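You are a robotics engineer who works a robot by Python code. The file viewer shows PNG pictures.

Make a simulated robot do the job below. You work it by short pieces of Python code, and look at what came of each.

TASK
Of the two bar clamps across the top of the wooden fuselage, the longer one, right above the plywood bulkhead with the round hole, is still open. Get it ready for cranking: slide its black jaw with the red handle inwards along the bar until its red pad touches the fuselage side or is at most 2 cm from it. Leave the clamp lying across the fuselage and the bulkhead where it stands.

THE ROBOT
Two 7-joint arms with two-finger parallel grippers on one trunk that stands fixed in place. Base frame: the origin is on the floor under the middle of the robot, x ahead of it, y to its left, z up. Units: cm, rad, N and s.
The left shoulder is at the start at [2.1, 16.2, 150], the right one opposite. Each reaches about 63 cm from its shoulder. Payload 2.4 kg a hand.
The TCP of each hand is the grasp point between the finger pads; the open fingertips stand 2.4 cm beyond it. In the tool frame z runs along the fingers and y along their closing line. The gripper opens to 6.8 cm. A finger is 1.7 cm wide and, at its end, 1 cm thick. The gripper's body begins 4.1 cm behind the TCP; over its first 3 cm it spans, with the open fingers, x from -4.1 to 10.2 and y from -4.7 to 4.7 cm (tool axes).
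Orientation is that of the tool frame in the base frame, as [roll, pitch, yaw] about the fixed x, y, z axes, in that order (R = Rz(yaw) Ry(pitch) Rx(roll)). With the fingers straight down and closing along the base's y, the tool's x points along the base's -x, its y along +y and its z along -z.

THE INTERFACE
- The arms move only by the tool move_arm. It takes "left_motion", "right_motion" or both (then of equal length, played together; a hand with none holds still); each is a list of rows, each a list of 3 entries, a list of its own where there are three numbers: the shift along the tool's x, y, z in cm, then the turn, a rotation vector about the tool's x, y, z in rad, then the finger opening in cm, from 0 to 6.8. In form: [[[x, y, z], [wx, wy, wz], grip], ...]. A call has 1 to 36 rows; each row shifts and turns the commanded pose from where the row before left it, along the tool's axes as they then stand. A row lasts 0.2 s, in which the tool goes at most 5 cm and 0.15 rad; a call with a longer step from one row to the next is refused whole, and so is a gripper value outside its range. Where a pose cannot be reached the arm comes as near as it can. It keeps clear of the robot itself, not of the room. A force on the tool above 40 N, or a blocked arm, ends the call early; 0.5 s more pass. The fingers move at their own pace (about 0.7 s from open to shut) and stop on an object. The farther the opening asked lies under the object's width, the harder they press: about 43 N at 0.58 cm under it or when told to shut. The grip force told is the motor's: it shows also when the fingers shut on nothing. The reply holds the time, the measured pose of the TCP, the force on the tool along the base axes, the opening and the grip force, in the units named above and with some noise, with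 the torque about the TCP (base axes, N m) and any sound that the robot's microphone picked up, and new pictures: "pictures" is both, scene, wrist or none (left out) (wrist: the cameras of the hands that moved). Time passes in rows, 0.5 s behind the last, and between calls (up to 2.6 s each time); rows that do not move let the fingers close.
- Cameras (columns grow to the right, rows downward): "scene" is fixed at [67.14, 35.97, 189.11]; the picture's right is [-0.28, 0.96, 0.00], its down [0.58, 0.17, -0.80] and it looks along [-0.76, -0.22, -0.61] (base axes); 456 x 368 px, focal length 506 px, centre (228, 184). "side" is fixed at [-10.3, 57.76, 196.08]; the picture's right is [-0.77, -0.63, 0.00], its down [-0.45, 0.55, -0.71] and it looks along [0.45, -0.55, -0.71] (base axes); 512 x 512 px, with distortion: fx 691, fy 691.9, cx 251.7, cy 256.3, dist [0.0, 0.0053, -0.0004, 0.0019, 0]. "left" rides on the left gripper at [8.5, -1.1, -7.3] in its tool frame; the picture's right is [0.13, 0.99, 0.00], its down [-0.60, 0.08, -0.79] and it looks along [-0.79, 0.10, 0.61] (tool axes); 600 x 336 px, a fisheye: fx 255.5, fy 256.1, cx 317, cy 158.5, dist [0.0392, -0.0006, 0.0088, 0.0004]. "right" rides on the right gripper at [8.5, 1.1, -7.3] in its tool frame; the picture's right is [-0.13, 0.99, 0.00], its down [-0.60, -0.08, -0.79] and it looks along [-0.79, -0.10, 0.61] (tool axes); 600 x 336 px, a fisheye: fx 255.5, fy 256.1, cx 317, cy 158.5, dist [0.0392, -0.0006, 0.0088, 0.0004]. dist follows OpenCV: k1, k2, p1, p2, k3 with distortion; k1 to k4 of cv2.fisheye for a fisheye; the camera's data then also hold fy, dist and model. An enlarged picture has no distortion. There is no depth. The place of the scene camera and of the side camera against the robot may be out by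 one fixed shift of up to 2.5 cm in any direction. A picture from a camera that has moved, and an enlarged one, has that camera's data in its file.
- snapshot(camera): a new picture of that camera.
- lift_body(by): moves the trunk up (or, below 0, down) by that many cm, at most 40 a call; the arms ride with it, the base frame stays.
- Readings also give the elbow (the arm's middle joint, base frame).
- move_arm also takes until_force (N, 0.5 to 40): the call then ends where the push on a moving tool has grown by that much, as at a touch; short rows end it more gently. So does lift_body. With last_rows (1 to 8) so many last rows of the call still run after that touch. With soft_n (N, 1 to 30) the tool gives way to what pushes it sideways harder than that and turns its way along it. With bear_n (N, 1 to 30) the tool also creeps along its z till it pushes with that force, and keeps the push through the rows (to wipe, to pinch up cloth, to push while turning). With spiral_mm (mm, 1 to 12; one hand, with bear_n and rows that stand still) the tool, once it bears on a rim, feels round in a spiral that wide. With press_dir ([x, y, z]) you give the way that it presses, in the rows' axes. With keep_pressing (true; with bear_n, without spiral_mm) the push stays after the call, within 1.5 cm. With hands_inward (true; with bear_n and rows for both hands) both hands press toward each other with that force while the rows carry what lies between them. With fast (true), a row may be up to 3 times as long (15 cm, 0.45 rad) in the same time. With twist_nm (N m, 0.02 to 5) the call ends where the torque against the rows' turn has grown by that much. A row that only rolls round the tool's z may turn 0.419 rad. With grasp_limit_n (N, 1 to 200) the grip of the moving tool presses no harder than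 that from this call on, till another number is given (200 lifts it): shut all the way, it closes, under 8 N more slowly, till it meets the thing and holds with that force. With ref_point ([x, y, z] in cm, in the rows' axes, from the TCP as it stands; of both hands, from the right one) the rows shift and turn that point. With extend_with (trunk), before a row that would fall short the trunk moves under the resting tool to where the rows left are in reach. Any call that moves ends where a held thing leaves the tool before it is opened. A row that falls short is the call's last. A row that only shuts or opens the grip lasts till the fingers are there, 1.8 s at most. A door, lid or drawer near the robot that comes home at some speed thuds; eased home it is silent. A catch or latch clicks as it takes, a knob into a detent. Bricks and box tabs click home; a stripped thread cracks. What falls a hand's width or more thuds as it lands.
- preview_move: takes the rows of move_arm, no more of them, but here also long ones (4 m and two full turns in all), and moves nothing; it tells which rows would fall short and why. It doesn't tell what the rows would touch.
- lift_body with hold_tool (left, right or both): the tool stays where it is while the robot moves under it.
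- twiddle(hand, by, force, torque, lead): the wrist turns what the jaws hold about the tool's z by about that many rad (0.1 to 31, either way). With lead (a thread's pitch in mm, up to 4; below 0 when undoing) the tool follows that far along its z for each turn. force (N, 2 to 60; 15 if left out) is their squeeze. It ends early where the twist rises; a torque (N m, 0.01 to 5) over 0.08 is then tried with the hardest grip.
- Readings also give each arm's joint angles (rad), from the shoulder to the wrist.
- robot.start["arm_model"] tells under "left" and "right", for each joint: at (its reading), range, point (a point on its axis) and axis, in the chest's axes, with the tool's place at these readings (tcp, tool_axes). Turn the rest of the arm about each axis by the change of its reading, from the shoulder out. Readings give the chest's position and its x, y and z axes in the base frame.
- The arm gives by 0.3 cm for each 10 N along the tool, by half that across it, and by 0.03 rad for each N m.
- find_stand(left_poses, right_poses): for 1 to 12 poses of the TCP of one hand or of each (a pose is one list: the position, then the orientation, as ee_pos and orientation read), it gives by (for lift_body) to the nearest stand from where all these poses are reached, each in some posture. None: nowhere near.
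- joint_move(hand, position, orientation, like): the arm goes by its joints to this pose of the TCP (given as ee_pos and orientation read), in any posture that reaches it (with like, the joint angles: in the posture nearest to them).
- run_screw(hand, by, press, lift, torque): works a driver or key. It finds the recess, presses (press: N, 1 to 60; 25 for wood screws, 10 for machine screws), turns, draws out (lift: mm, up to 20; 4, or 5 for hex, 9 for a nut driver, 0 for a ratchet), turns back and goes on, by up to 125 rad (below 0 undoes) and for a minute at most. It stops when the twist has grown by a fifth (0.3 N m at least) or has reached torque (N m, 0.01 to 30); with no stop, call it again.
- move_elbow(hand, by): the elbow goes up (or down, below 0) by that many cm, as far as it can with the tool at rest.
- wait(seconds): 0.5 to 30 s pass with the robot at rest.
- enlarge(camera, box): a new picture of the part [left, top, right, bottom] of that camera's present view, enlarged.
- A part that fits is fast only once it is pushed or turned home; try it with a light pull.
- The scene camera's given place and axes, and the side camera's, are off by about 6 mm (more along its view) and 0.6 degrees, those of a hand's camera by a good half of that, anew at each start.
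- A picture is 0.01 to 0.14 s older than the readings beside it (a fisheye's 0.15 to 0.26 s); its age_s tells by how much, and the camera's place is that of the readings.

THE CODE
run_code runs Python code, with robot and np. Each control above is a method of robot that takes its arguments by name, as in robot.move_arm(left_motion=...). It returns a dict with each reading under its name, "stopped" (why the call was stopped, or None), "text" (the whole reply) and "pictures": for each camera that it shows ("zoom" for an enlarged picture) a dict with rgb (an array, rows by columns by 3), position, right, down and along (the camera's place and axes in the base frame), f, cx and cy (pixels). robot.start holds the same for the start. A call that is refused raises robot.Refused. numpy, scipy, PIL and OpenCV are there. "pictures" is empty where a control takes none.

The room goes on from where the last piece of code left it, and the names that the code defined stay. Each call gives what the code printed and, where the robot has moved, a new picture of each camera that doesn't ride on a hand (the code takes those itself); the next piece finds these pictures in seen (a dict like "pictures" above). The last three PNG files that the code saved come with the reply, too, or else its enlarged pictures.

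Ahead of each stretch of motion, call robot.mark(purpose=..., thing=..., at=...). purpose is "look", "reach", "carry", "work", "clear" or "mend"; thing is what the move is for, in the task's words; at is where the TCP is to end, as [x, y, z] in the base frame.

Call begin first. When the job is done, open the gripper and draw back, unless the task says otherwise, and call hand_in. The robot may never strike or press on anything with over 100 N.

Request:
begin()

```text
The code runs in /workdir/runs/start0.
time: 0.0
left_ee_pos: [22.3, 34.45, 152.87]
left_orientation: [-3.14, 0.002, -3.139]
left_ft_force: [1.0, -0.1, -0.3]
left_wrist_torque: [0.03, 0.01, -0.02]
left_grip_width: 6.81
left_gripper_force: 0.1
left_joint angles: [0.309, 2.133, 0.052, 1.778, 2.19, -1.801, 0.211]
left_elbow: [0.41, 36.5, 163.15]
right_ee_pos: [27.26, 5.44, 155.29]
right_orientation: [-3.141, -0.002, 3.141]
right_ft_force: [-0.8, 0.7, 0.3]
right_wrist_torque: [-0.01, 0.01, -0.02]
right_grip_width: 6.78
right_gripper_force: 0.0
right_joint angles: [2.08, 0.038, -1.257, 1.344, -1.114, 1.967, -1.662]
right_elbow: [22.93, -14.73, 162.01]
trunk travel left (down, up): [-71.2, 13.7]
chest position: [0.65, 0.31, 149.97]
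chest axes: [[1.0, 0.0, -0.0052], [0.0, 1.0, -0.0025], [0.0052, 0.0025, 1.0]]
at 0 s; pictures: scene, side
```

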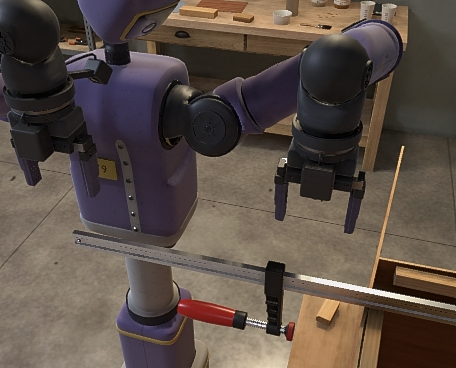

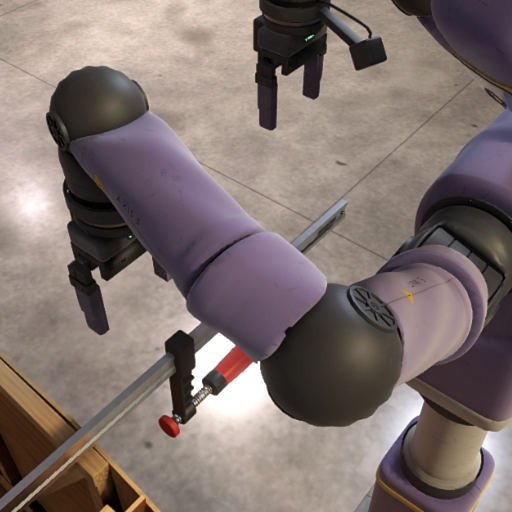

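```python
from PIL import Image
import cv2
print(robot.start.keys())
print(robot.start['arm_model'])
P={}
for c in ['scene','side','left','right']:
    r=robot.snapshot(camera=c)
    p=r['pictures'][c]; P[c]=p
    print(c,{k:v for k,v in p.items() if k!='rgb'})
for c in ['left','right']:
    Image.fromarray(P[c]['rgb']).resize((1200,672),Image.LANCZOS).save(c+'.png')
```

```text
dict_keys(['stopped', 'text', 'time', 'left_ee_pos', 'left_orientation', 'left_ft_force', 'left_wrist_torque', 'left_grip_width', 'left_gripper_force', 'left_joint angles', 'left_elbow', 'right_ee_pos', 'right_orientation', 'right_ft_force', 'right_wrist_torque', 'right_grip_width', 'right_gripper_force', 'right_joint angles', 'right_elbow', 'trunk travel left (down, up)', 'chest position', 'chest axes', 'pictures', 'arm_model'])
{'left': {'at': [0.30927, 2.13209, 0.05306, 1.77901, 2.19021, -1.80188, 0.21101], 'range': [[-1.15192, 2.96706], [-0.40143, 2.56563], [-2.56563, 2.56563], [0.03491, 2.51327], [-2.86234, 2.86234], [-2.00713, 2.00713], [-3.00197, 3.00197]], 'point': [[1.54, 9.74, 0.06], [1.54, 15.85, 0.07], [0.37, 21.92, 3.72], [0.08, 36.0, 13.15], [6.88, 36.71, 16.32], [21.15, 33.66, 19.87], [21.2, 33.69, 14.37]], 'axis': [[0.0, -1.0, -0.0025], [0.9516, -0.0007, 0.3073], [0.1636, -0.8453, -0.5087], [0.3102, 0.5335, -0.7868], [-0.9501, 0.2032, -0.2367], [-0.2075, -0.9782, -0.0072], [-0.0093, -0.0054, 0.9999]], 'slides': [False, False, False, False, False, False, False], 'tcp': [21.3, 33.75, 3.28], 'tool_axes': [[-1.0, -0.002, -0.0093], [-0.002, 1.0, 0.0053], [0.0093, 0.0054, -0.9999]]}, 'right': {'at': [2.08096, 0.03857, -1.25751, 1.34338, -1.11335, 1.96751, -1.66103], 'range': [[-1.15192, 2.96706], [-0.40143, 2.56563], [-2.56563, 2.56563], [0.03491, 2.51327], [-2.86234, 2.86234], [-2.00713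, 2.00713], [-3.00197, 3.00197]], 'point': [[1.54, -10.48, 0.01], [1.54, -16.59, -0.01], [7.79, -16.88, 3.51], [22.05, -15.06, 12.48], [24.91, -9.24, 16.33], [26.11, 4.52, 22.22], [26.15, 4.55, 16.72]], 'axis': [[0.0, -1.0, -0.0025], [0.491, 0.0022, -0.8712], [0.8705, -0.0397, 0.4905], [-0.4774, -0.31, 0.8222], [0.08, 0.9165, 0.392], [-0.9959, 0.09, -0.0072], [0.0078, 0.0055, -1.0]], 'slides': [False, False, False, False, False, False, False], 'tcp': [26.24, 4.61, 5.62], 'tool_axes': [[-1.0, -0.0001, -0.0078], [-0.0001, 1.0, 0.0055], [0.0078, 0.0055, -1.0]]}}
scene {'position': array([ 67.14,  35.97, 189.11]), 'right': array([-0.2802,  0.9599,  0.    ]), 'down': array([ 0.5811,  0.1696, -0.796 ]), 'along': array([-0.7641, -0.223 , -0.6053]), 'f': 505.5, 'cx': 228.0, 'cy': 184.0, 'age_s': 0.022}
side {'position': array([-10.3 ,  57.76, 196.08]), 'right': array([-0.7747, -0.6324,  0.    ]), 'down': array([-0.4475,  0.5482, -0.7065]), 'along': array([ 0.4468, -0.5473, -0.7077]), 'f': 691.0, 'cx': 251.7, 'cy': 256.3, 'fy': 691.9, 'dist': array([ 0.    ,  0.0053, -0.0004,  0.0019,  0.    ]), 'model': 'radial', 'age_s': 0.017}
left {'position': array([ 13.74,  33.34, 160.09]), 'right': array([-1.313e-01,  9.914e-01, -5.000e-04]), 'down': array([0.6027, 0.0803, 0.7939]), 'along': array([ 0.7871,  0.1039, -0.608 ]), 'f': 255.5, 'cx': 317.0, 'cy': 158.5, 'fy': 256.1, 'dist': array([ 0.0392, -0.0006,  0.0088,  0.0004]), 'model': 'fisheye', 'age_s': 0.208}
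right {'position': array([ 18.83,   6.64, 162.68]), 'right': array([1.283e-01, 9.917e-01, 9.000e-04]), 'down': array([ 0.6039, -0.0789,  0.7931]), 'along': array([ 0.7866, -0.1012, -0.6091]), 'f': 255.5, 'cx': 317.0, 'cy': 158.5, 'fy': 256.1, 'dist': array([ 0.0392, -0.0006,  0.0088,  0.0004]), 'model': 'fisheye', 'age_s': 0.258}
at 0 s; pictures: left.png, right.png
```

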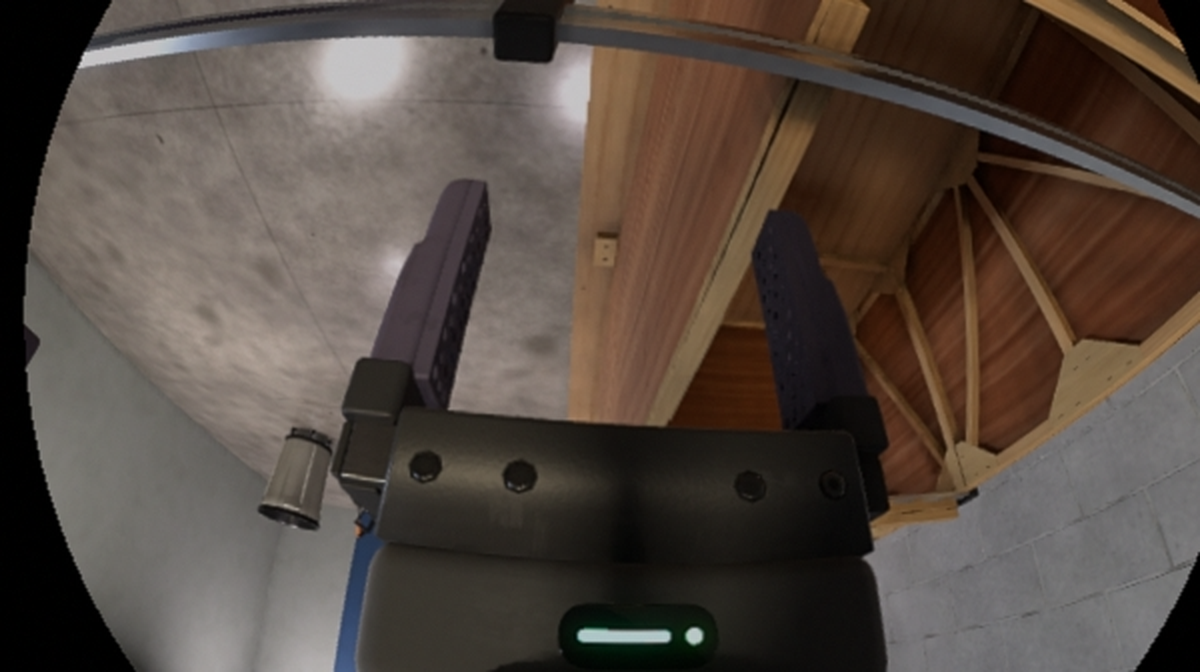

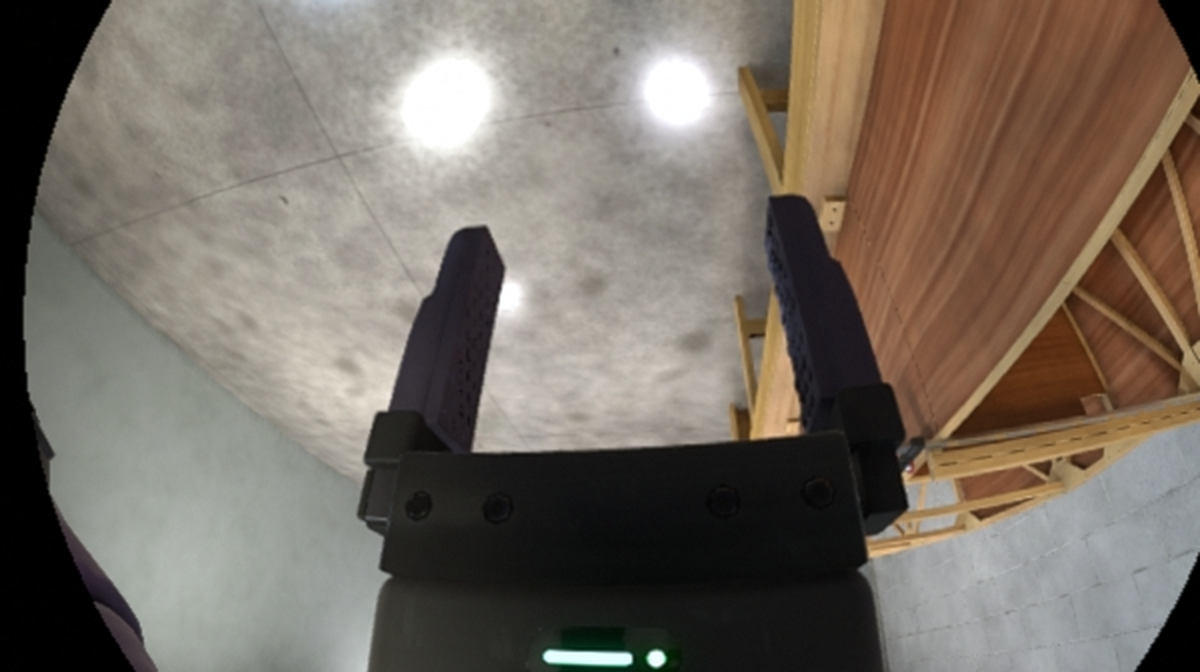

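```python
Z={}
for n,c,b in [('a','scene',[160,230,330,368]),('b','side',[120,300,270,450]),('c','scene',[300,220,456,368])]:
    r=robot.enlarge(camera=c,box=b)
    p=r['pictures']['zoom']; Z[n]=p
    print(n,p['rgb'].shape,{k:v for k,v in p.items() if k!='rgb'})
    Image.fromarray(p['rgb']).save('z'+n+'.png')
```

```text
a (368, 456, 3) {'position': array([ 67.14,  35.97, 189.11]), 'right': array([-0.2802,  0.9599,  0.    ]), 'down': array([ 0.5811,  0.1696, -0.796 ]), 'along': array([-0.7641, -0.223 , -0.6053]), 'f': 1348.1, 'cx': 182.7, 'cy': -122.7, 'age_s': 0.022}
b (512, 512, 3) {'position': array([-10.3 ,  57.76, 196.08]), 'right': array([-0.7747, -0.6324,  0.    ]), 'down': array([-0.4475,  0.5482, -0.7065]), 'along': array([ 0.4468, -0.5473, -0.7077]), 'f': 2353.6, 'cx': 449.5, 'cy': -148.2, 'age_s': 0.017}
c (368, 456, 3) {'position': array([ 67.14,  35.97, 189.11]), 'right': array([-0.2802,  0.9599,  0.    ]), 'down': array([ 0.5811,  0.1696, -0.796 ]), 'along': array([-0.7641, -0.223 , -0.6053]), 'f': 1257.0, 'cx': -110.9, 'cy': -89.5, 'age_s': 0.022}
at 0 s; pictures: za.png, zb.png, zc.png
```

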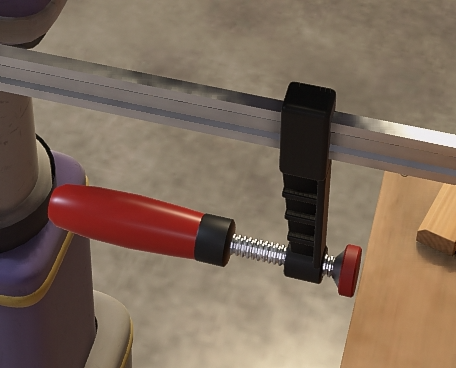

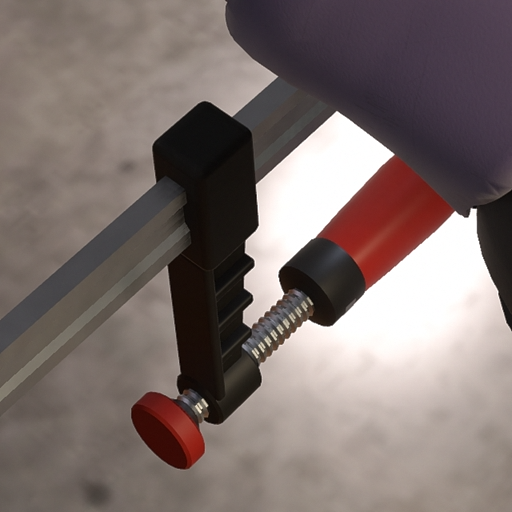

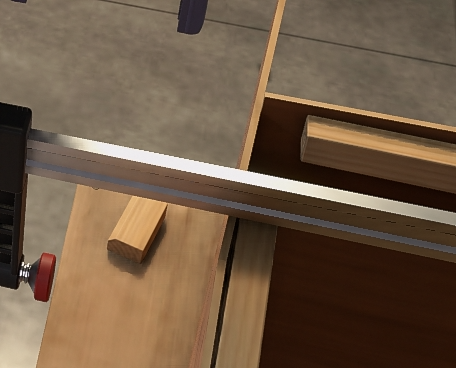

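```python
def zoom(n,c,b,s=2):
    r=robot.enlarge(camera=c,box=b)
    p=r['pictures']['zoom']; Z[n]=p
    im=Image.fromarray(p['rgb']); im=im.resize((im.width*s,im.height*s),Image.BICUBIC)
    im.save('z'+n+'.png'); p['s']=s
    print(n,p['rgb'].shape,{k:v for k,v in p.items() if k!='rgb'})
    return p
zoom('d','scene',[230,250,330,350])
zoom('e','side',[0,250,260,510])
zoom('f','scene',[60,170,260,330])
```

```text
d (368, 456, 3) {'position': array([ 67.14,  35.97, 189.11]), 'right': array([-0.2802,  0.9599,  0.    ]), 'down': array([ 0.5811,  0.1696, -0.796 ]), 'along': array([-0.7641, -0.223 , -0.6053]), 'f': 1860.4, 'cx': 36.6, 'cy': -242.9, 'age_s': 0.022, 's': 2}
e (512, 512, 3) {'position': array([-10.3 ,  57.76, 196.08]), 'right': array([-0.7747, -0.6324,  0.    ]), 'down': array([-0.4475,  0.5482, -0.7065]), 'along': array([ 0.4468, -0.5473, -0.7077]), 'f': 1356.9, 'cx': 495.5, 'cy': 12.9, 'age_s': 0.017, 's': 2}
f (368, 456, 3) {'position': array([ 67.14,  35.97, 189.11]), 'right': array([-0.2802,  0.9599,  0.    ]), 'down': array([ 0.5811,  0.1696, -0.796 ]), 'along': array([-0.7641, -0.223 , -0.6053]), 'f': 1152.6, 'cx': 383.0, 'cy': 33.5, 'age_s': 0.022, 's': 2}
at 0 s; pictures: zd.png, ze.png, zf.png
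```

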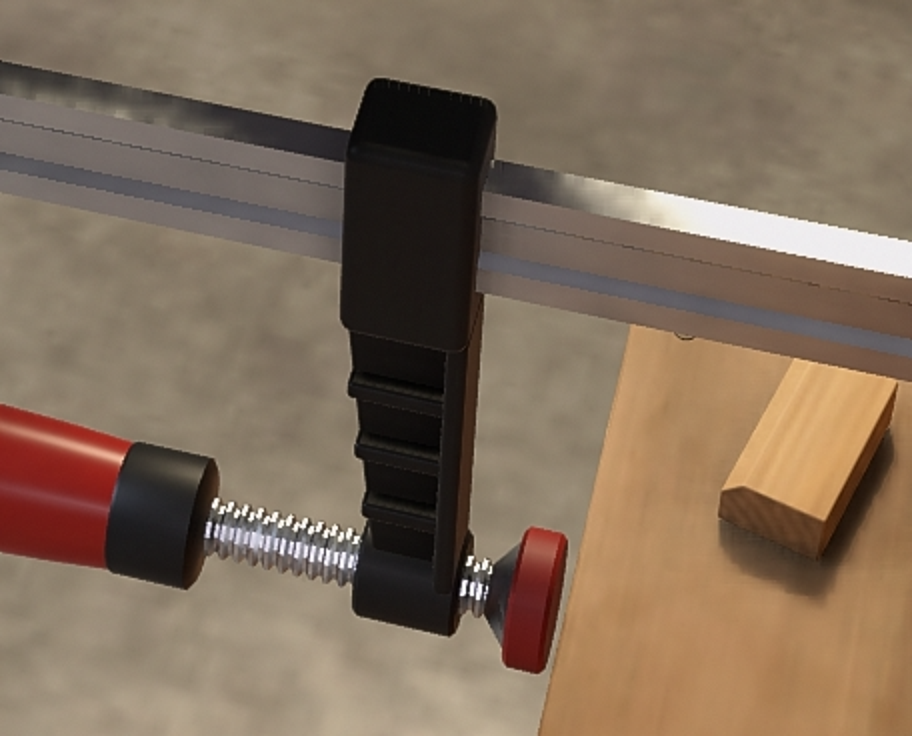

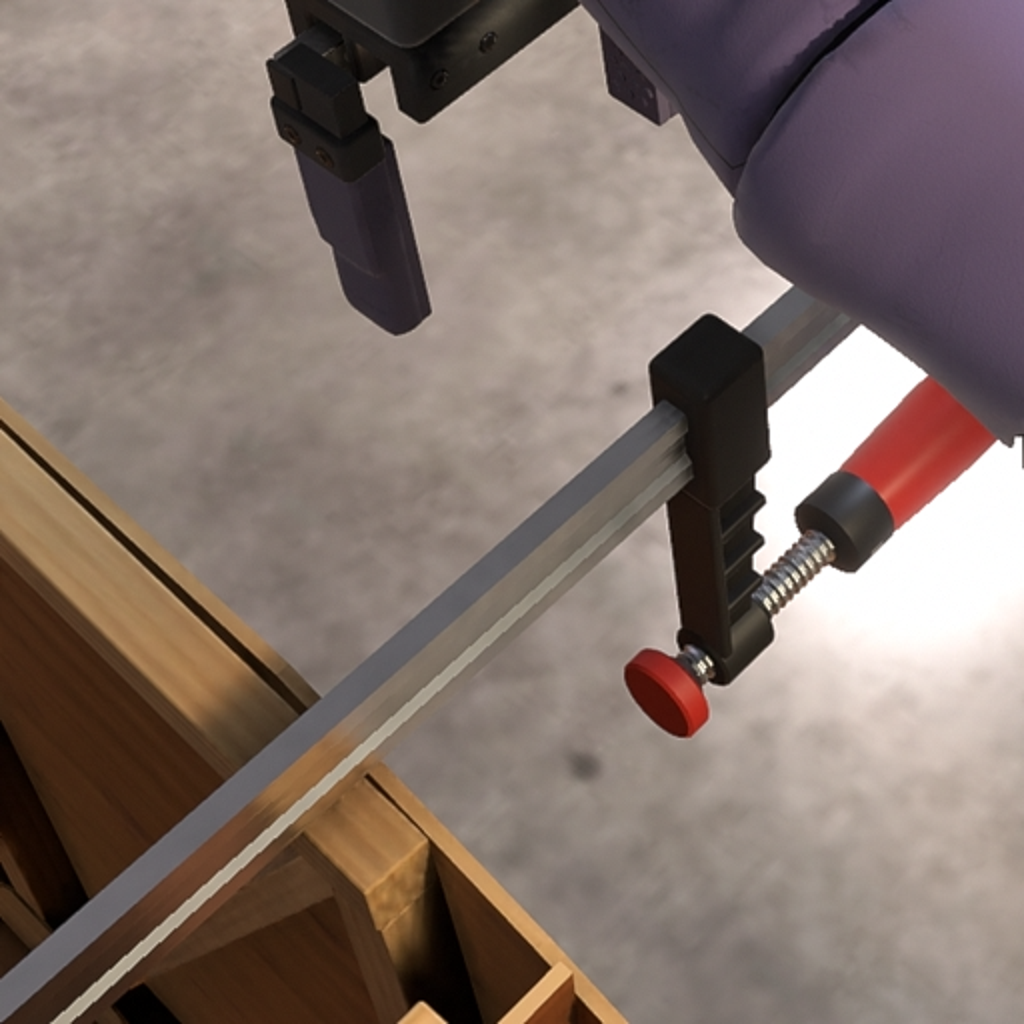

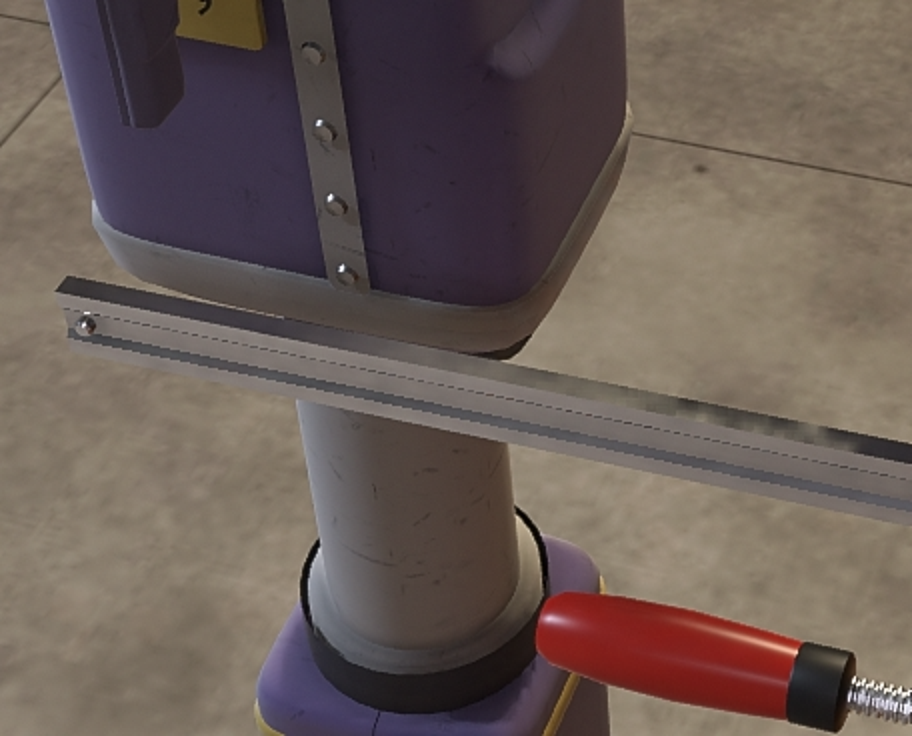

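```python
from scipy.spatial.transform import Rotation as Rot
np.set_printoptions(precision=3,suppress=True)
def ray(p,u,v,s=None):
    s=s or p.get('s',1)
    u=(u+0.5)/s-0.5; v=(v+0.5)/s-0.5
    K=np.array([[p['f'],0,p['cx']],[0,p.get('fy',p['f']),p['cy']],[0,0,1.]])
    pt=np.array([[[u,v]]],float)
    m=p.get('model')
    if m=='fisheye':
        xd=(u-p['cx'])/p['f']; yd=(v-p['cy'])/p['fy']; td=np.hypot(xd,yd); k=p['dist']; t=td
        for i in range(30): t=td/(1+k[0]*t**2+k[1]*t**4+k[2]*t**6+k[3]*t**8)
        d=np.sin(t)*(xd/td*p['right']+yd/td*p['down'])+np.cos(t)*p['along']
        return np.array(p['position']),d/np.linalg.norm(d)
    elif m=='radial': x,y=cv2.undistortPoints(pt,K,np.array(p['dist']))[0,0]
    else: x,y=(u-p['cx'])/p['f'],(v-p['cy'])/p['f']
    d=x*p['right']+y*p['down']+p['along']
    return np.array(p['position']),d/np.linalg.norm(d)
def tri(*rays):
    A=np.zeros((3,3));b=np.zeros(3)
    for o,d in rays:
        M=np.eye(3)-np.outer(d,d);A+=M;b+=M@o
    X=np.linalg.solve(A,b)
    return X,[round(float(np.linalg.norm(np.cross(X-o,d))),2) for o,d in rays]
def proj(p,X,s=None):
    s=s or p.get('s',1)
    d=np.array(X,float)-p['position']; x,y,z=d@p['right'],d@p['down'],d@p['along']
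    if p.get('model')=='fisheye':
        r=np.hypot(x,y);t=np.arctan2(r,z);k=p['dist'];td=t*(1+k[0]*t**2+k[1]*t**4+k[2]*t**6+k[3]*t**8)
        u,v=p['cx']+p['f']*td*x/r,p['cy']+p['fy']*td*y/r
    else: u,v=p['cx']+p['f']*x/z,p['cy']+p.get('fy',p['f'])*y/z
    return np.array([(u+0.5)*s-0.5,(v+0.5)*s-0.5])
def hit(r,ax,val):
    o,d=r; return o+d*(val-o[ax])/d[ax]
print('jaw top',tri(ray(Z['d'],424,120),ray(Z['e'],707,354)))
print('pad',tri(ray(Z['d'],553,602),ray(Z['e'],659,700)))
print('collar',tri(ray(Z['d'],204,524),ray(Z['e'],822,540)))
print('bar end',tri(ray(Z['f'],62,284),ray(P['side'],343,201)))
for h in ['left','right']:
    pos=np.array(robot.start[h+'_ee_pos']);R=Rot.from_euler('xyz',robot.start[h+'_orientation']).as_matrix()
    for sg in [-1,1]:
        X=pos+R@np.array([0,sg*3.9,2.4]); print(h,sg,X,proj(P['scene'],X),proj(P['side'],X))
zoom('g','scene',[260,160,380,250])
zoom('h','side',[240,40,340,140])
zoom('i','side',[290,180,370,260])
```

```text
jaw top (array([ 22.226,  29.237, 141.659]), [0.05, 0.05])
pad (array([ 22.222,  32.482, 129.369]), [0.07, 0.07])
collar (array([ 22.28 ,  25.601, 129.283]), [0.08, 0.08])
bar end (array([ 22.291,  -0.023, 140.25 ]), [0.03, 0.03])
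left -1 [ 22.315  30.546 150.476] [291.17  216.512] [161.528 286.617]
left 1 [ 22.295  38.346 150.464] [359.368 229.178] [ 95.71  340.562]
right -1 [ 27.253   1.539 152.892] [ 43.949 182.412] [308.866 104.714]
right 1 [ 27.258   9.339 152.888] [103.325 193.883] [265.978 136.036]
g (368, 456, 3) {'position': array([ 67.14,  35.97, 189.11]), 'right': array([-0.28,  0.96,  0.  ]), 'down': array([ 0.581,  0.17 , -0.796]), 'along': array([-0.764, -0.223, -0.605]), 'f': 1921.0, 'cx': -121.6, 'cy': 104.2, 'age_s': 0.022, 's': 2}
h (512, 512, 3) {'position': array([-10.3 ,  57.76, 196.08]), 'right': array([-0.775, -0.632,  0.   ]), 'down': array([-0.448,  0.548, -0.707]), 'along': array([ 0.447, -0.547, -0.708]), 'f': 3536.2, 'cx': 60.5, 'cy': 1105.5, 'age_s': 0.017, 's': 2}
i (512, 512, 3) {'position': array([-10.3 ,  57.76, 196.08]), 'right': array([-0.775, -0.632,  0.   ]), 'down': array([-0.448,  0.548, -0.707]), 'along': array([ 0.447, -0.547, -0.708]), 'f': 4425.7, 'cx': -245.1, 'cy': 488.1, 'age_s': 0.017, 's': 2}
at 0 s; pictures: zg.png, zh.png, zi.png
```

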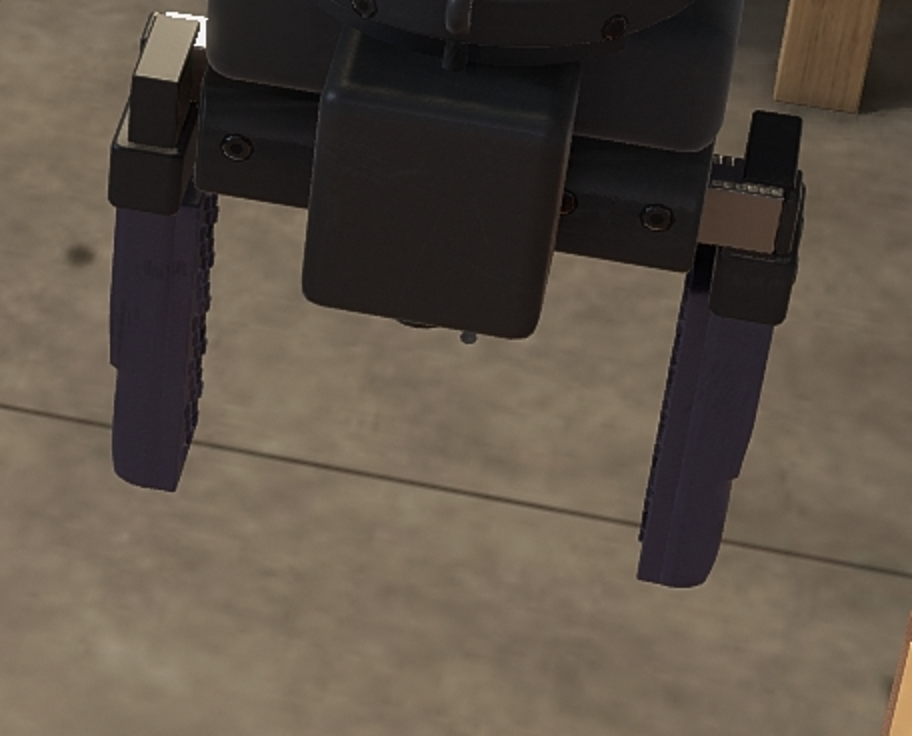

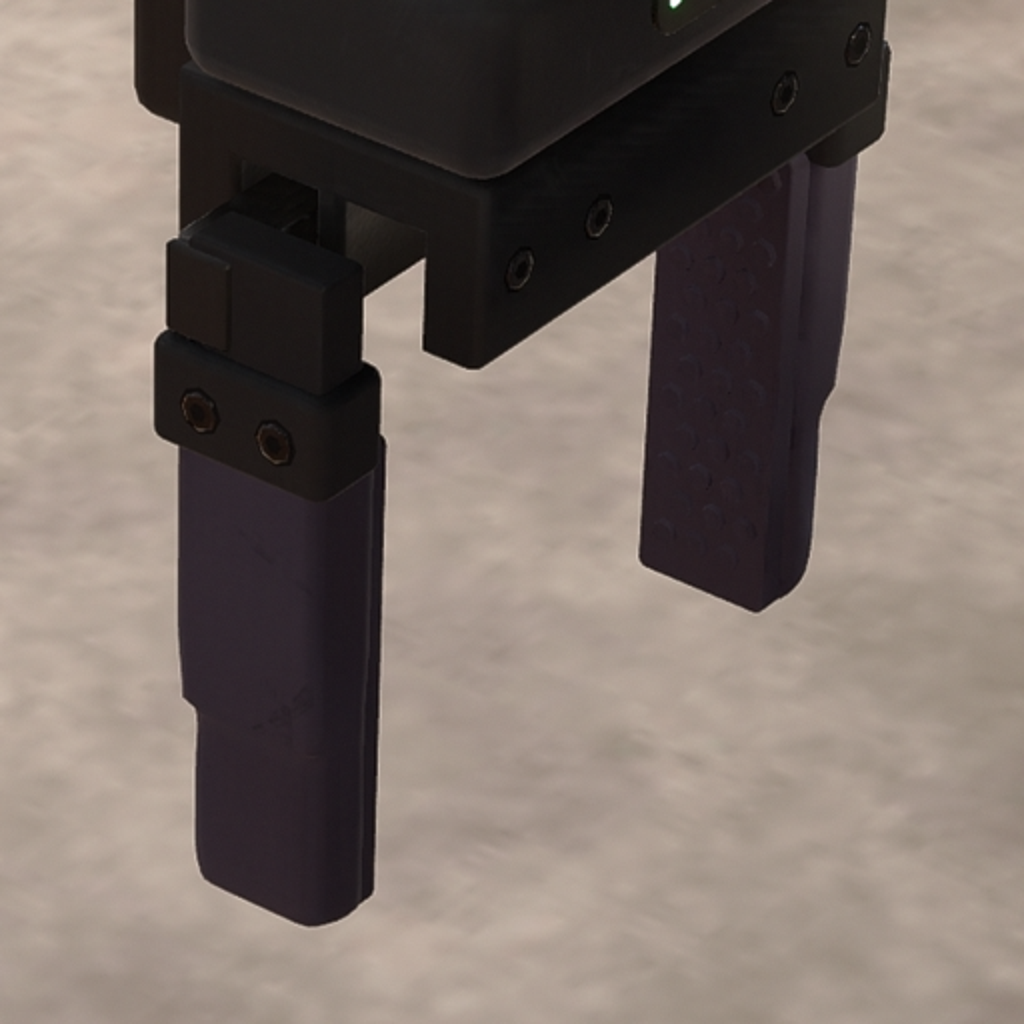

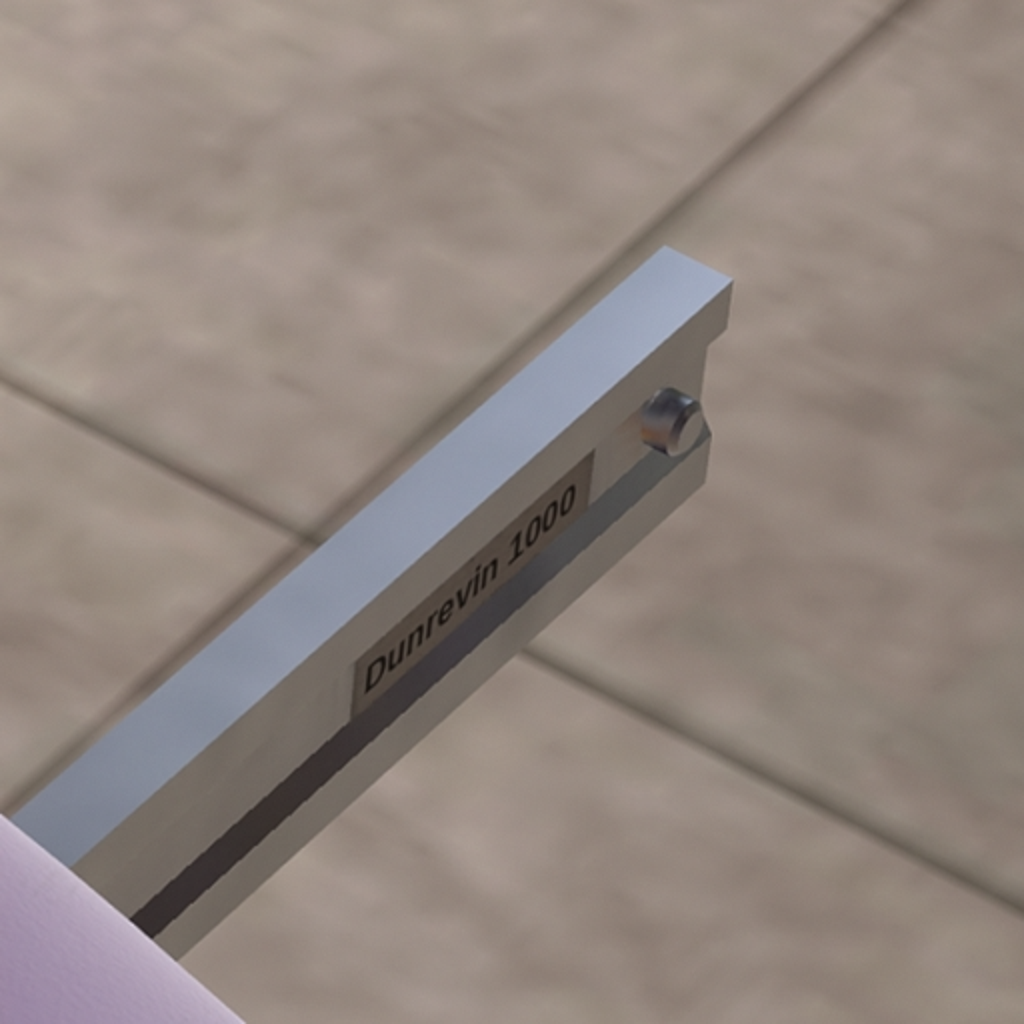

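```python
zoom('j','scene',[10,130,120,220])
def tip(h,x,y):
    pos=np.array(robot.start[h+'_ee_pos']); return pos+np.array([x,y,-2.4])
obs=[('g',tip('left',.85,-3.4),(175,491)),('g',tip('left',.85,3.4),(638,578)),('f',tip('right',.85,3.4),(124,126)),
('h',tip('right',.85,-3.4),(640,560)),('h',tip('right',-.85,-3.4),(760,612)),('h',tip('right',-.85,3.4),(374,893)),
('e',tip('left',-.85,3.4),(431,313)),('e',tip('left',.85,-3.4),(606,92)),('e',tip('left',-.85,-3.4),(661,125))]
A=np.zeros((3,3));b=np.zeros(3)
for n,X,uv in obs:
    o,d=ray(Z[n],*uv); M=np.eye(3)-np.outer(d,d); print(n,M@(X-o)); A+=M;b+=M@(X-o)
off=np.linalg.solve(A,b);print('off',off)
for n,X,uv in obs:
    o,d=ray(Z[n],*uv); M=np.eye(3)-np.outer(d,d); print(n,M@(X-o-off))
jt=tri(ray(Z['d'],424,120),ray(Z['e'],707,354))[0]+off
print('jaw top',jt, proj(P['left'],jt,2))
print(hit(ray(P['left'],526,30,2),2,jt[2]))
# jaw top corners
for uv in [(370,78),(497,100),(478,165),(347,145)]: print(hit(ray(Z['d'],*uv),2,141.66))
for uv in [(708,312),(765,350),(706,398),(648,362)]: print(hit(ray(Z['e'],*uv),2,141.66))
print('bar')
for uv in [(665,246),(733,281)]: print(hit(ray(Z['i'],*uv),2,140.25))
print(hit(ray(Z['i'],706,482),0,21.7))
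for uv in [(664,402),(684,414),(0,975),(0,1015)]: print(hit(ray(Z['e'],*uv),2,140.25))
print('side')
for z in [136.5,137]:
  for uv in [(0,398),(320,695),(383,762),(628,1020)]: print(hit(ray(Z['e'],*uv),2,z))
  for uv in [(280,0),(236,167),(227,216),(203,366)]: print(hit(ray(Z['c'],*uv),2,z))
```

```text
j (368, 456, 3) {'position': array([ 67.14,  35.97, 189.11]), 'right': array([-0.28,  0.96,  0.  ]), 'down': array([ 0.581,  0.17 , -0.796]), 'along': array([-0.764, -0.223, -0.605]), 'f': 2067.1, 'cx': 894.5, 'cy': 220.8, 'age_s': 0.022, 's': 2}
g [-0.196  1.265  0.02 ]
g [-0.08   1.122  0.113]
f [-0.404  0.85  -0.227]
h [-0.149  0.553 -0.871]
h [-0.207  0.526 -0.879]
h [-0.256  0.514 -0.824]
e [-0.42   0.718 -0.629]
e [-0.349  0.786 -0.744]
e [-0.348  0.831 -0.759]
off [-0.592  1.027 -0.384]
g [-0.041  0.176  0.018]
g [-0.021  0.104  0.026]
f [ 0.102 -0.24   0.077]
h [ 0.058  0.088 -0.064]
h [ 0.015  0.063 -0.071]
h [-0.036 -0.016 -0.013]
e [-0.04  -0.174  0.051]
e [-0.025 -0.023 -0.004]
e [-0.01   0.021 -0.021]
jaw top [ 21.634  30.264 141.275] [526.388  40.346]
[ 21.208  30.24  141.275]
[ 21.479  28.067 141.66 ]
[ 21.375  30.311 141.66 ]
[ 22.969  30.293 141.66 ]
[ 23.145  28.036 141.66 ]
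[ 23.143  28.29  141.66 ]
[ 21.177  28.273 141.66 ]
[ 21.292  30.317 141.66 ]
[ 23.204  30.42  141.66 ]
bar
[ 22.601  -0.278 140.25 ]
[ 21.799  -0.259 140.25 ]
[ 21.7    -0.056 137.841]
[ 22.854  30.376 140.25 ]
[ 22.195  30.328 140.25 ]
[ 23.233  50.473 140.25 ]
[ 22.489  51.019 140.25 ]
side
[ 39.214  39.899 136.5  ]
[ 25.391  40.48  136.5  ]
[ 22.775  40.74  136.5  ]
[ 13.541  41.616 136.5  ]
[  2.777  42.931 136.5  ]
[ 17.605  41.213 136.5  ]
[ 21.154  40.992 136.5  ]
[ 30.438  40.571 136.5  ]
[ 38.798  40.049 137.   ]
[ 25.091  40.625 137.   ]
[ 22.497  40.882 137.   ]
[ 13.341  41.751 137.   ]
[  3.389  42.865 137.   ]
[ 18.076  41.164 137.   ]
[ 21.591  40.945 137.   ]
[ 30.787  40.527 137.   ]
at 0 s; pictures: zj.png
```

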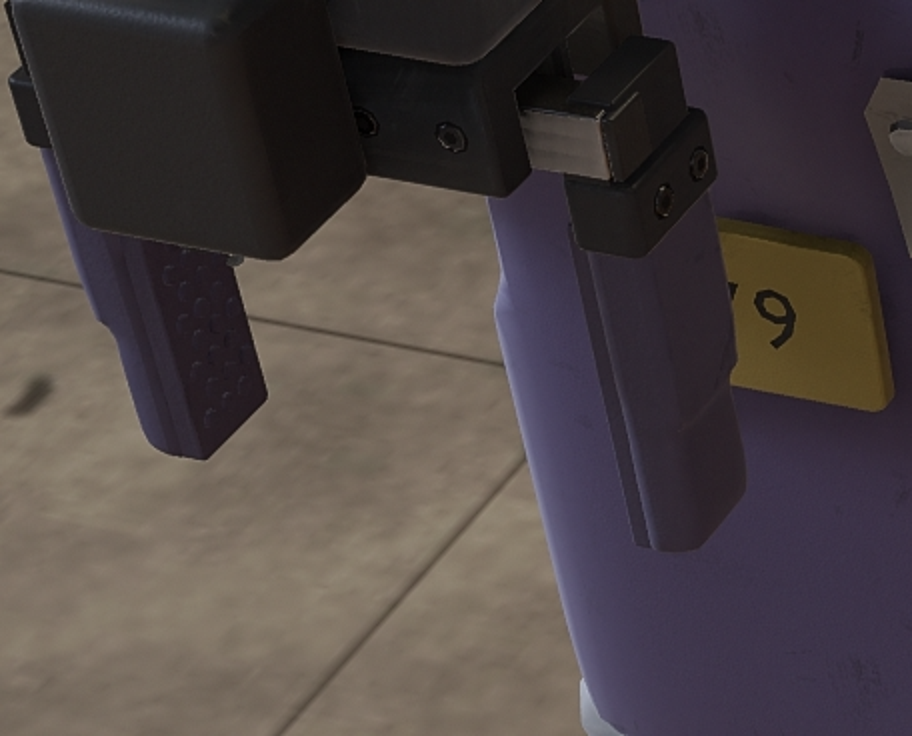

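```python
from scipy.optimize import least_squares
obs+= [('j',tip('right',.85,-3.4),(206,460)),('j',tip('right',-.85,-3.4),(268,397)),('j',tip('right',.85,3.4),(635,544))]
def camname(p): return 'scene' if p['position'][0]>50 else 'side'
def corr(p,x):
    i=0 if camname(p)=='scene' else 1
    q=dict(p); R=Rot.from_rotvec(x[9+3*i:12+3*i]).as_matrix()
    q['position']=p['position']+x[:3]+x[3+3*i:6+3*i]
    for k in ['right','down','along']: q[k]=R@p[k]
    return q
def res(x):
    r=[]
    for n,X,uv in obs:
        o,d=ray(corr(Z[n],x),*uv); r+=list(np.cross(X-o,d)/0.07)
    for a,b in [(('d',424,120),('e',707,354)),(('d',553,602),('e',659,700)),(('f',56,291),('i',665,246)),(('f',68,276),('i',733,281)),(('c',265,93),('e',563,962))]:
        o1,d1=ray(corr(Z[a[0]],x),*a[1:]);o2,d2=ray(corr(Z[b[0]],x),*b[1:]);n=np.cross(d1,d2);r.append((o1-o2)@n/np.linalg.norm(n)/0.15)
    return np.r_[r,x[:3]/1.5,x[3:9]/0.4,x[9:]/0.007]
XC=least_squares(res,np.zeros(15)).x;print(XC,np.abs(res(XC)).max())
C=lambda n:corr(Z[n],XC)
print('jaw top',tri(ray(C('d'),424,120),ray(C('e'),707,354)))
print('pad',tri(ray(C('d'),553,602),ray(C('e'),659,700)))
print('bar end',tri(ray(C('f'),56,291),ray(C('i'),665,246)),tri(ray(C('f'),68,276),ray(C('i'),733,281)))
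print('bulkhead corner',tri(ray(C('c'),265,93),ray(C('e'),563,962)))
def line(ca,a1,a2,cb,b1,b2):
    o1,d1=ray(ca,*a1);_,d2=ray(ca,*a2);n1=np.cross(d1,d2)
    o2,e1=ray(cb,*b1);_,e2=ray(cb,*b2);n2=np.cross(e1,e2)
    return [o2+e*((o1-o2)@n1)/(e@n1) for e in (e1,e2)]
print('bar top -x edge',line(C('d'),(495,160),(911,238),C('e'),(684,414),(0,1015)))
print('side top edge',line(C('c'),(236,167),(203,366),C('e'),(320,695),(383,762)))
print('head bottom',hit(ray(C('d'),400,340),0,22.6),'bar bottom',hit(ray(C('d'),484,293),0,22.05))

def pose(r,h): return np.array(r[h+'_ee_pos'],float),Rot.from_euler('xyz',r[h+'_orientation'])
def rows_from(p0,R0,ps,Rs,gs):
    out=[];p,R=p0,R0
    for q,S,g in zip(ps,Rs,gs):
        out.append([R.inv().apply(q-p).tolist(),(R.inv()*S).as_rotvec().tolist(),float(g)]);p,R=q,S
    return out
def path(p0,R0,p1,R1,g0,g1,n):
    t=np.arange(1,n+1)/n; s=t*t*(3-2*t); w=(R0.inv()*R1).as_rotvec()
    return rows_from(p0,R0,[p0+(np.array(p1)-p0)*k for k in s],[R0*Rot.from_rotvec(w*k) for k in s],[g0+(g1-g0)*k for k in s])
RG=Rot.from_matrix(np.array([[0,1,0],[1,0,0],[0,0,-1.]]).T)
pl,Rl=pose(robot.start,'left');pr,Rr=pose(robot.start,'right')
L=rows_from(pl,Rl,[np.array(x) for x in [[21.6,30.3,146],[21.6,30.3,139.5],[21.6,38.8,139.5],[21.6,38.8,150]]],[RG]*4,[4.5]*4)
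Rw=rows_from(pr,Rr,[np.array(x) for x in [[21.6,7,145.5],[21.6,7,139.3],[21.6,7,139.3],[21.6,7,150]]],[RG]*4,[4]*4)
print(robot.preview_move(left_motion=L,right_motion=Rw)['text'])
```

```text
[-0.21   0.892 -0.206  0.196  0.214  0.172 -0.211 -0.15  -0.186  0.001
  0.003 -0.     0.002  0.003  0.002] 1.2675845916727038
jaw top (array([ 21.622,  30.282, 141.28 ]), [0.01, 0.01])
pad (array([ 21.634,  33.543, 128.947]), [0.03, 0.03])
bar end (array([ 22.04 ,   0.791, 139.802]), [0.01, 0.01]) (array([ 21.268,   0.76 , 139.755]), [0.01, 0.01])
bulkhead corner (array([ 13.83 ,  43.302, 139.028]), [0.02, 0.02])
bar top -x edge [array([ 21.32 ,  31.531, 140.335]), array([ 21.243,  52.063, 140.953])]
side top edge [array([ 23.597,  41.997, 138.08 ]), array([ 21.286,  42.134, 137.7  ])]
head bottom [ 22.6    30.333 136.584] bar bottom [ 22.05   31.69  137.683]
every row is in reach
at 0 s; pictures: scene, side
```

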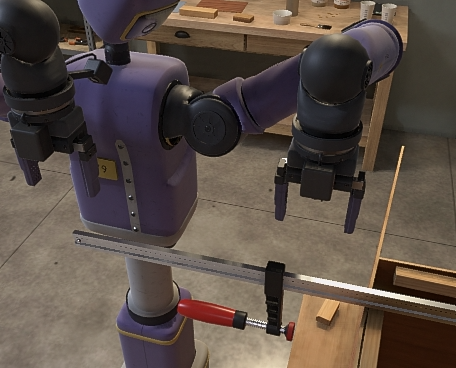

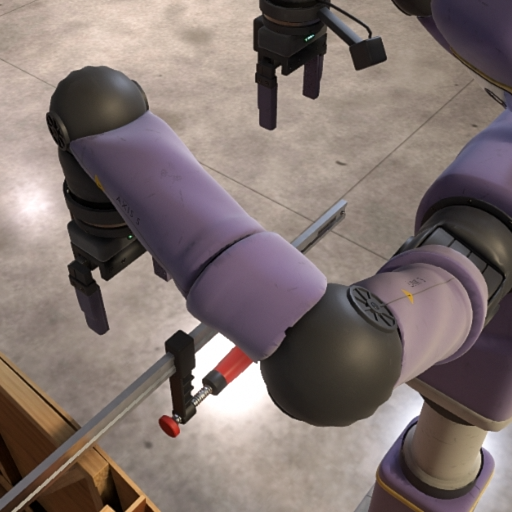

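```python
L=path(pl,Rl,[21.62,30.3,145.7],RG,6.8,4.6,17)
Rw=path(pr,Rr,[21.65,7,144.8],RG,6.8,3.8,17)
print(robot.preview_move(left_motion=L,right_motion=Rw)['text'])
robot.mark(purpose='reach',thing='black jaw and bar of the longer bar clamp',at=[21.62,30.3,145.7])
r=robot.move_arm(left_motion=L,right_motion=Rw,pictures='wrist');print(r['text'])
W1={}
for c in ['left','right']:
    W1[c]=robot.snapshot(camera=c)['pictures'][c]
    Image.fromarray(W1[c]['rgb']).resize((1200,672),Image.LANCZOS).save(c+'.png')
```

```text
every row is in reach
time: 4.7
left_ee_pos: [21.32, 30.32, 145.71]
left_orientation: [-3.139, -0.004, 1.57]
left_ft_force: [0.3, -0.6, -0.4]
left_wrist_torque: [0.0, 0.01, 0.0]
left_grip_width: 4.62
left_gripper_force: 0.0
left_joint angles: [0.445, 1.887, -0.051, 2.155, 2.035, -1.742, -1.026]
left_elbow: [1.57, 38.96, 157.47]
right_ee_pos: [21.35, 6.85, 145.04]
right_orientation: [3.141, 0.002, 1.572]
right_ft_force: [-0.1, -0.6, -0.2]
right_wrist_torque: [0.01, -0.01, 0.02]
right_grip_width: 3.97
right_gripper_force: 0.1
right_joint angles: [2.32, 0.075, -1.745, 1.859, -0.864, 1.299, 0.044]
right_elbow: [20.0, -15.42, 165.89]
left joints allow a turn about the tool's z of: [2.094, -4.363]
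right joints allow a turn about the tool's z of: [3.665, -3.316]
trunk travel left (down, up): [-71.2, 13.7]
chest position: [0.5, 0.38, 149.86]
chest axes: [[1.0, 0.0, -0.0048], [0.0, 1.0, -0.0024], [0.0048, 0.0024, 1.0]]
at 5 s; pictures: scene, side, left.png, right.png
```

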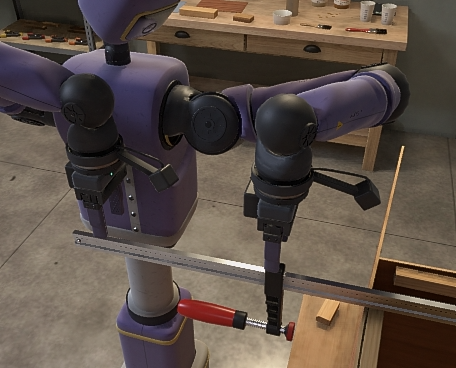

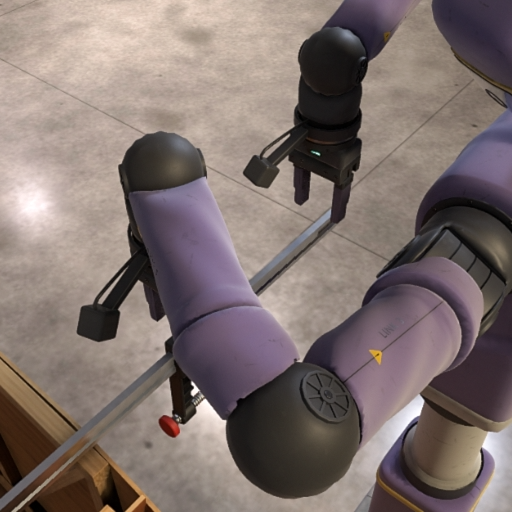

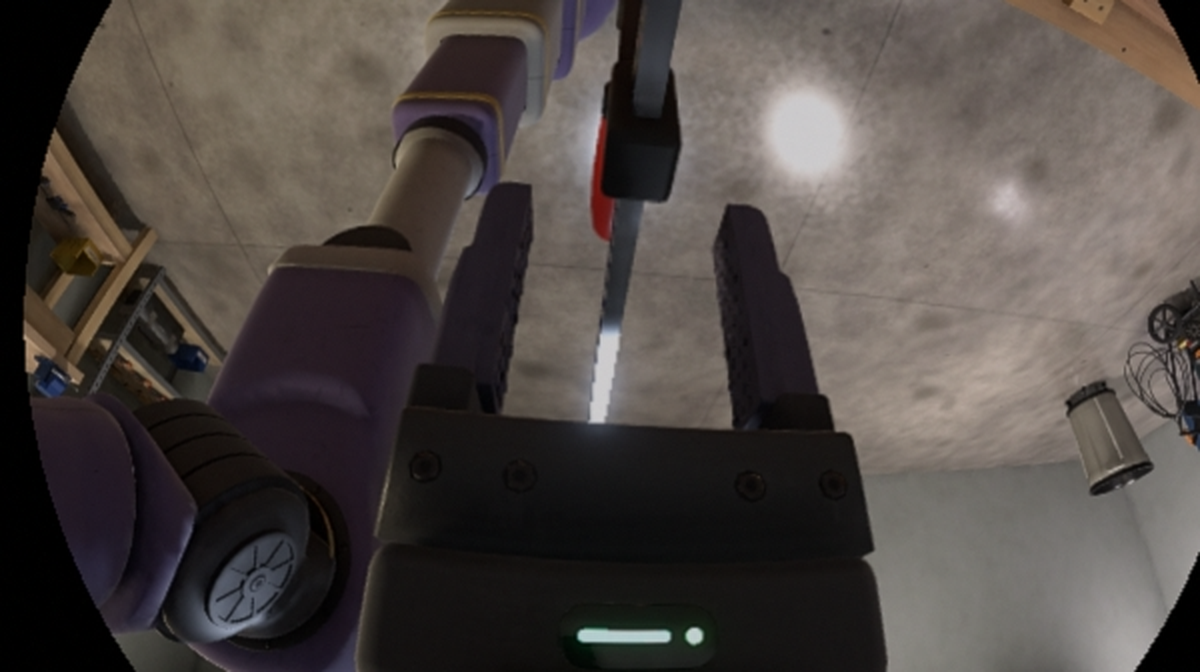

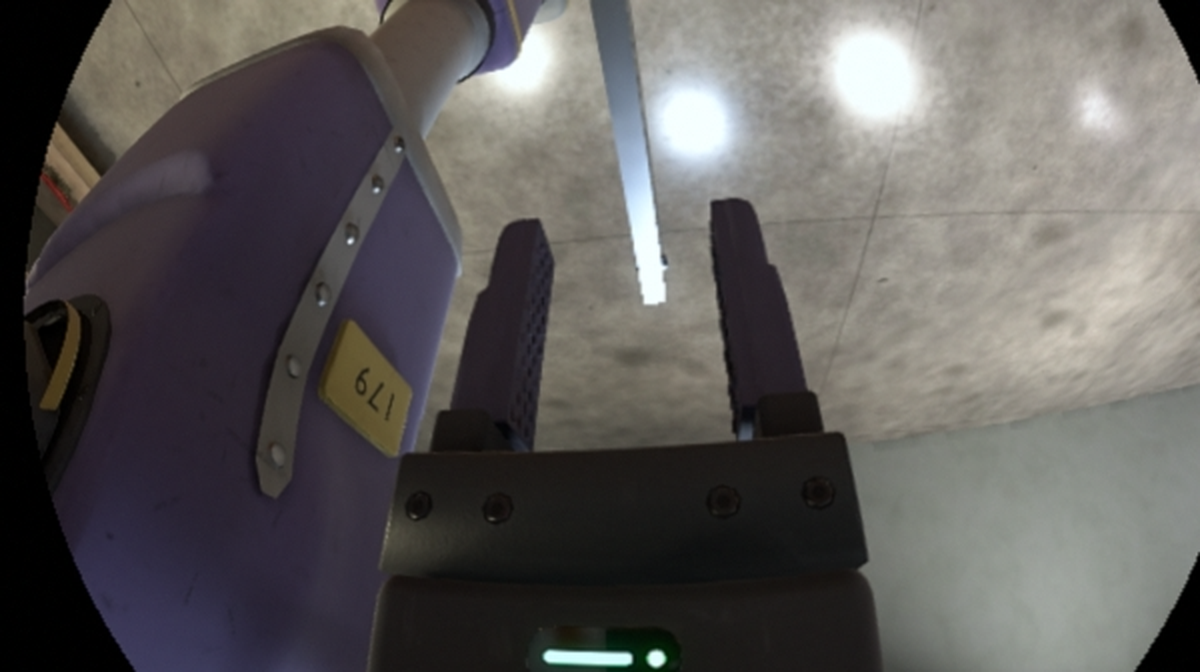

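```python
r1=r
for uv in [(603,197),(669,203),(679,147),(607,140)]: print('jaw',hit(ray(W1['left'],*uv,2),2,141.25))
for uv in [(663,2),(650,112),(628,205),(598,420)]: print('bar',hit(ray(W1['left'],*uv,2),2,140.2))
for uv in [(531,184),(727,205)]: print('ltip',hit(ray(W1['left'],*uv,2),2,145.71-2.4))
for uv in [(608,2),(638,200),(654,303)]: print('bar R',hit(ray(W1['right'],*uv,2),2,139.9))
for uv in [(539,219),(711,201)]: print('rtip',hit(ray(W1['right'],*uv,2),2,145.04-2.4))
print(tri(ray(C('f'),62,284),ray(C('i'),699,263),ray(W1['right'],654,302,2)))
print(tri(ray(C('d'),424,120),ray(C('e'),707,354),ray(W1['left'],640,173,2)))
zoom('k','left',[230,10,410,130]);zoom('l','right',[230,60,410,180]);zoom('m','scene',[230,220,330,345])
```

```text
jaw [ 20.505  29.253 141.25 ]
jaw [ 22.461  29.281 141.25 ]
jaw [ 22.387  31.266 141.25 ]
jaw [ 20.44   31.231 141.25 ]
bar [ 21.41   34.853 140.2  ]
bar [ 21.559  31.648 140.2  ]
bar [ 21.36   28.175 140.2  ]
bar [ 21.494  12.744 140.2  ]
ltip [ 18.71   31.127 143.31 ]
ltip [ 23.504  31.091 143.31 ]
bar R [ 21.489  11.557 139.9  ]
bar R [ 21.425   5.266 139.9  ]
bar R [ 21.416   0.148 139.9  ]
rtip [ 19.12    7.231 142.64 ]
rtip [ 23.463   7.256 142.64 ]
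(array([ 21.585,   0.72 , 139.931]), [0.2, 0.14, 0.33])
(array([ 21.552,  30.276, 141.268]), [0.05, 0.07, 0.09])
k (600, 600, 3) {'position': array([ 20.24,  38.76, 153.04]), 'right': array([ 0.992,  0.128, -0.003]), 'down': array([ 0.081, -0.607,  0.79 ]), 'along': array([ 0.1  , -0.784, -0.613]), 'f': 734.7, 'cx': 288.9, 'cy': 588.4, 'age_s': 0.222, 's': 2}
l (600, 600, 3) {'position': array([ 22.62,  15.4 , 152.38]), 'right': array([ 0.992, -0.127, -0.   ]), 'down': array([-0.078, -0.605,  0.792]), 'along': array([-0.101, -0.786, -0.61 ]), 'f': 782.9, 'cx': 289.1, 'cy': 429.7, 'age_s': 0.239, 's': 2}
m (368, 456, 3) {'position': array([ 67.14,  35.97, 189.11]), 'right': array([-0.28,  0.96,  0.  ]), 'down': array([ 0.581,  0.17 , -0.796]), 'along': array([-0.764, -0.223, -0.605]), 'f': 1488.3, 'cx': 74.9, 'cy': -106.0, 'age_s': 0.036, 's': 2}
at 5 s; pictures: zk.png, zl.png, zm.png
```

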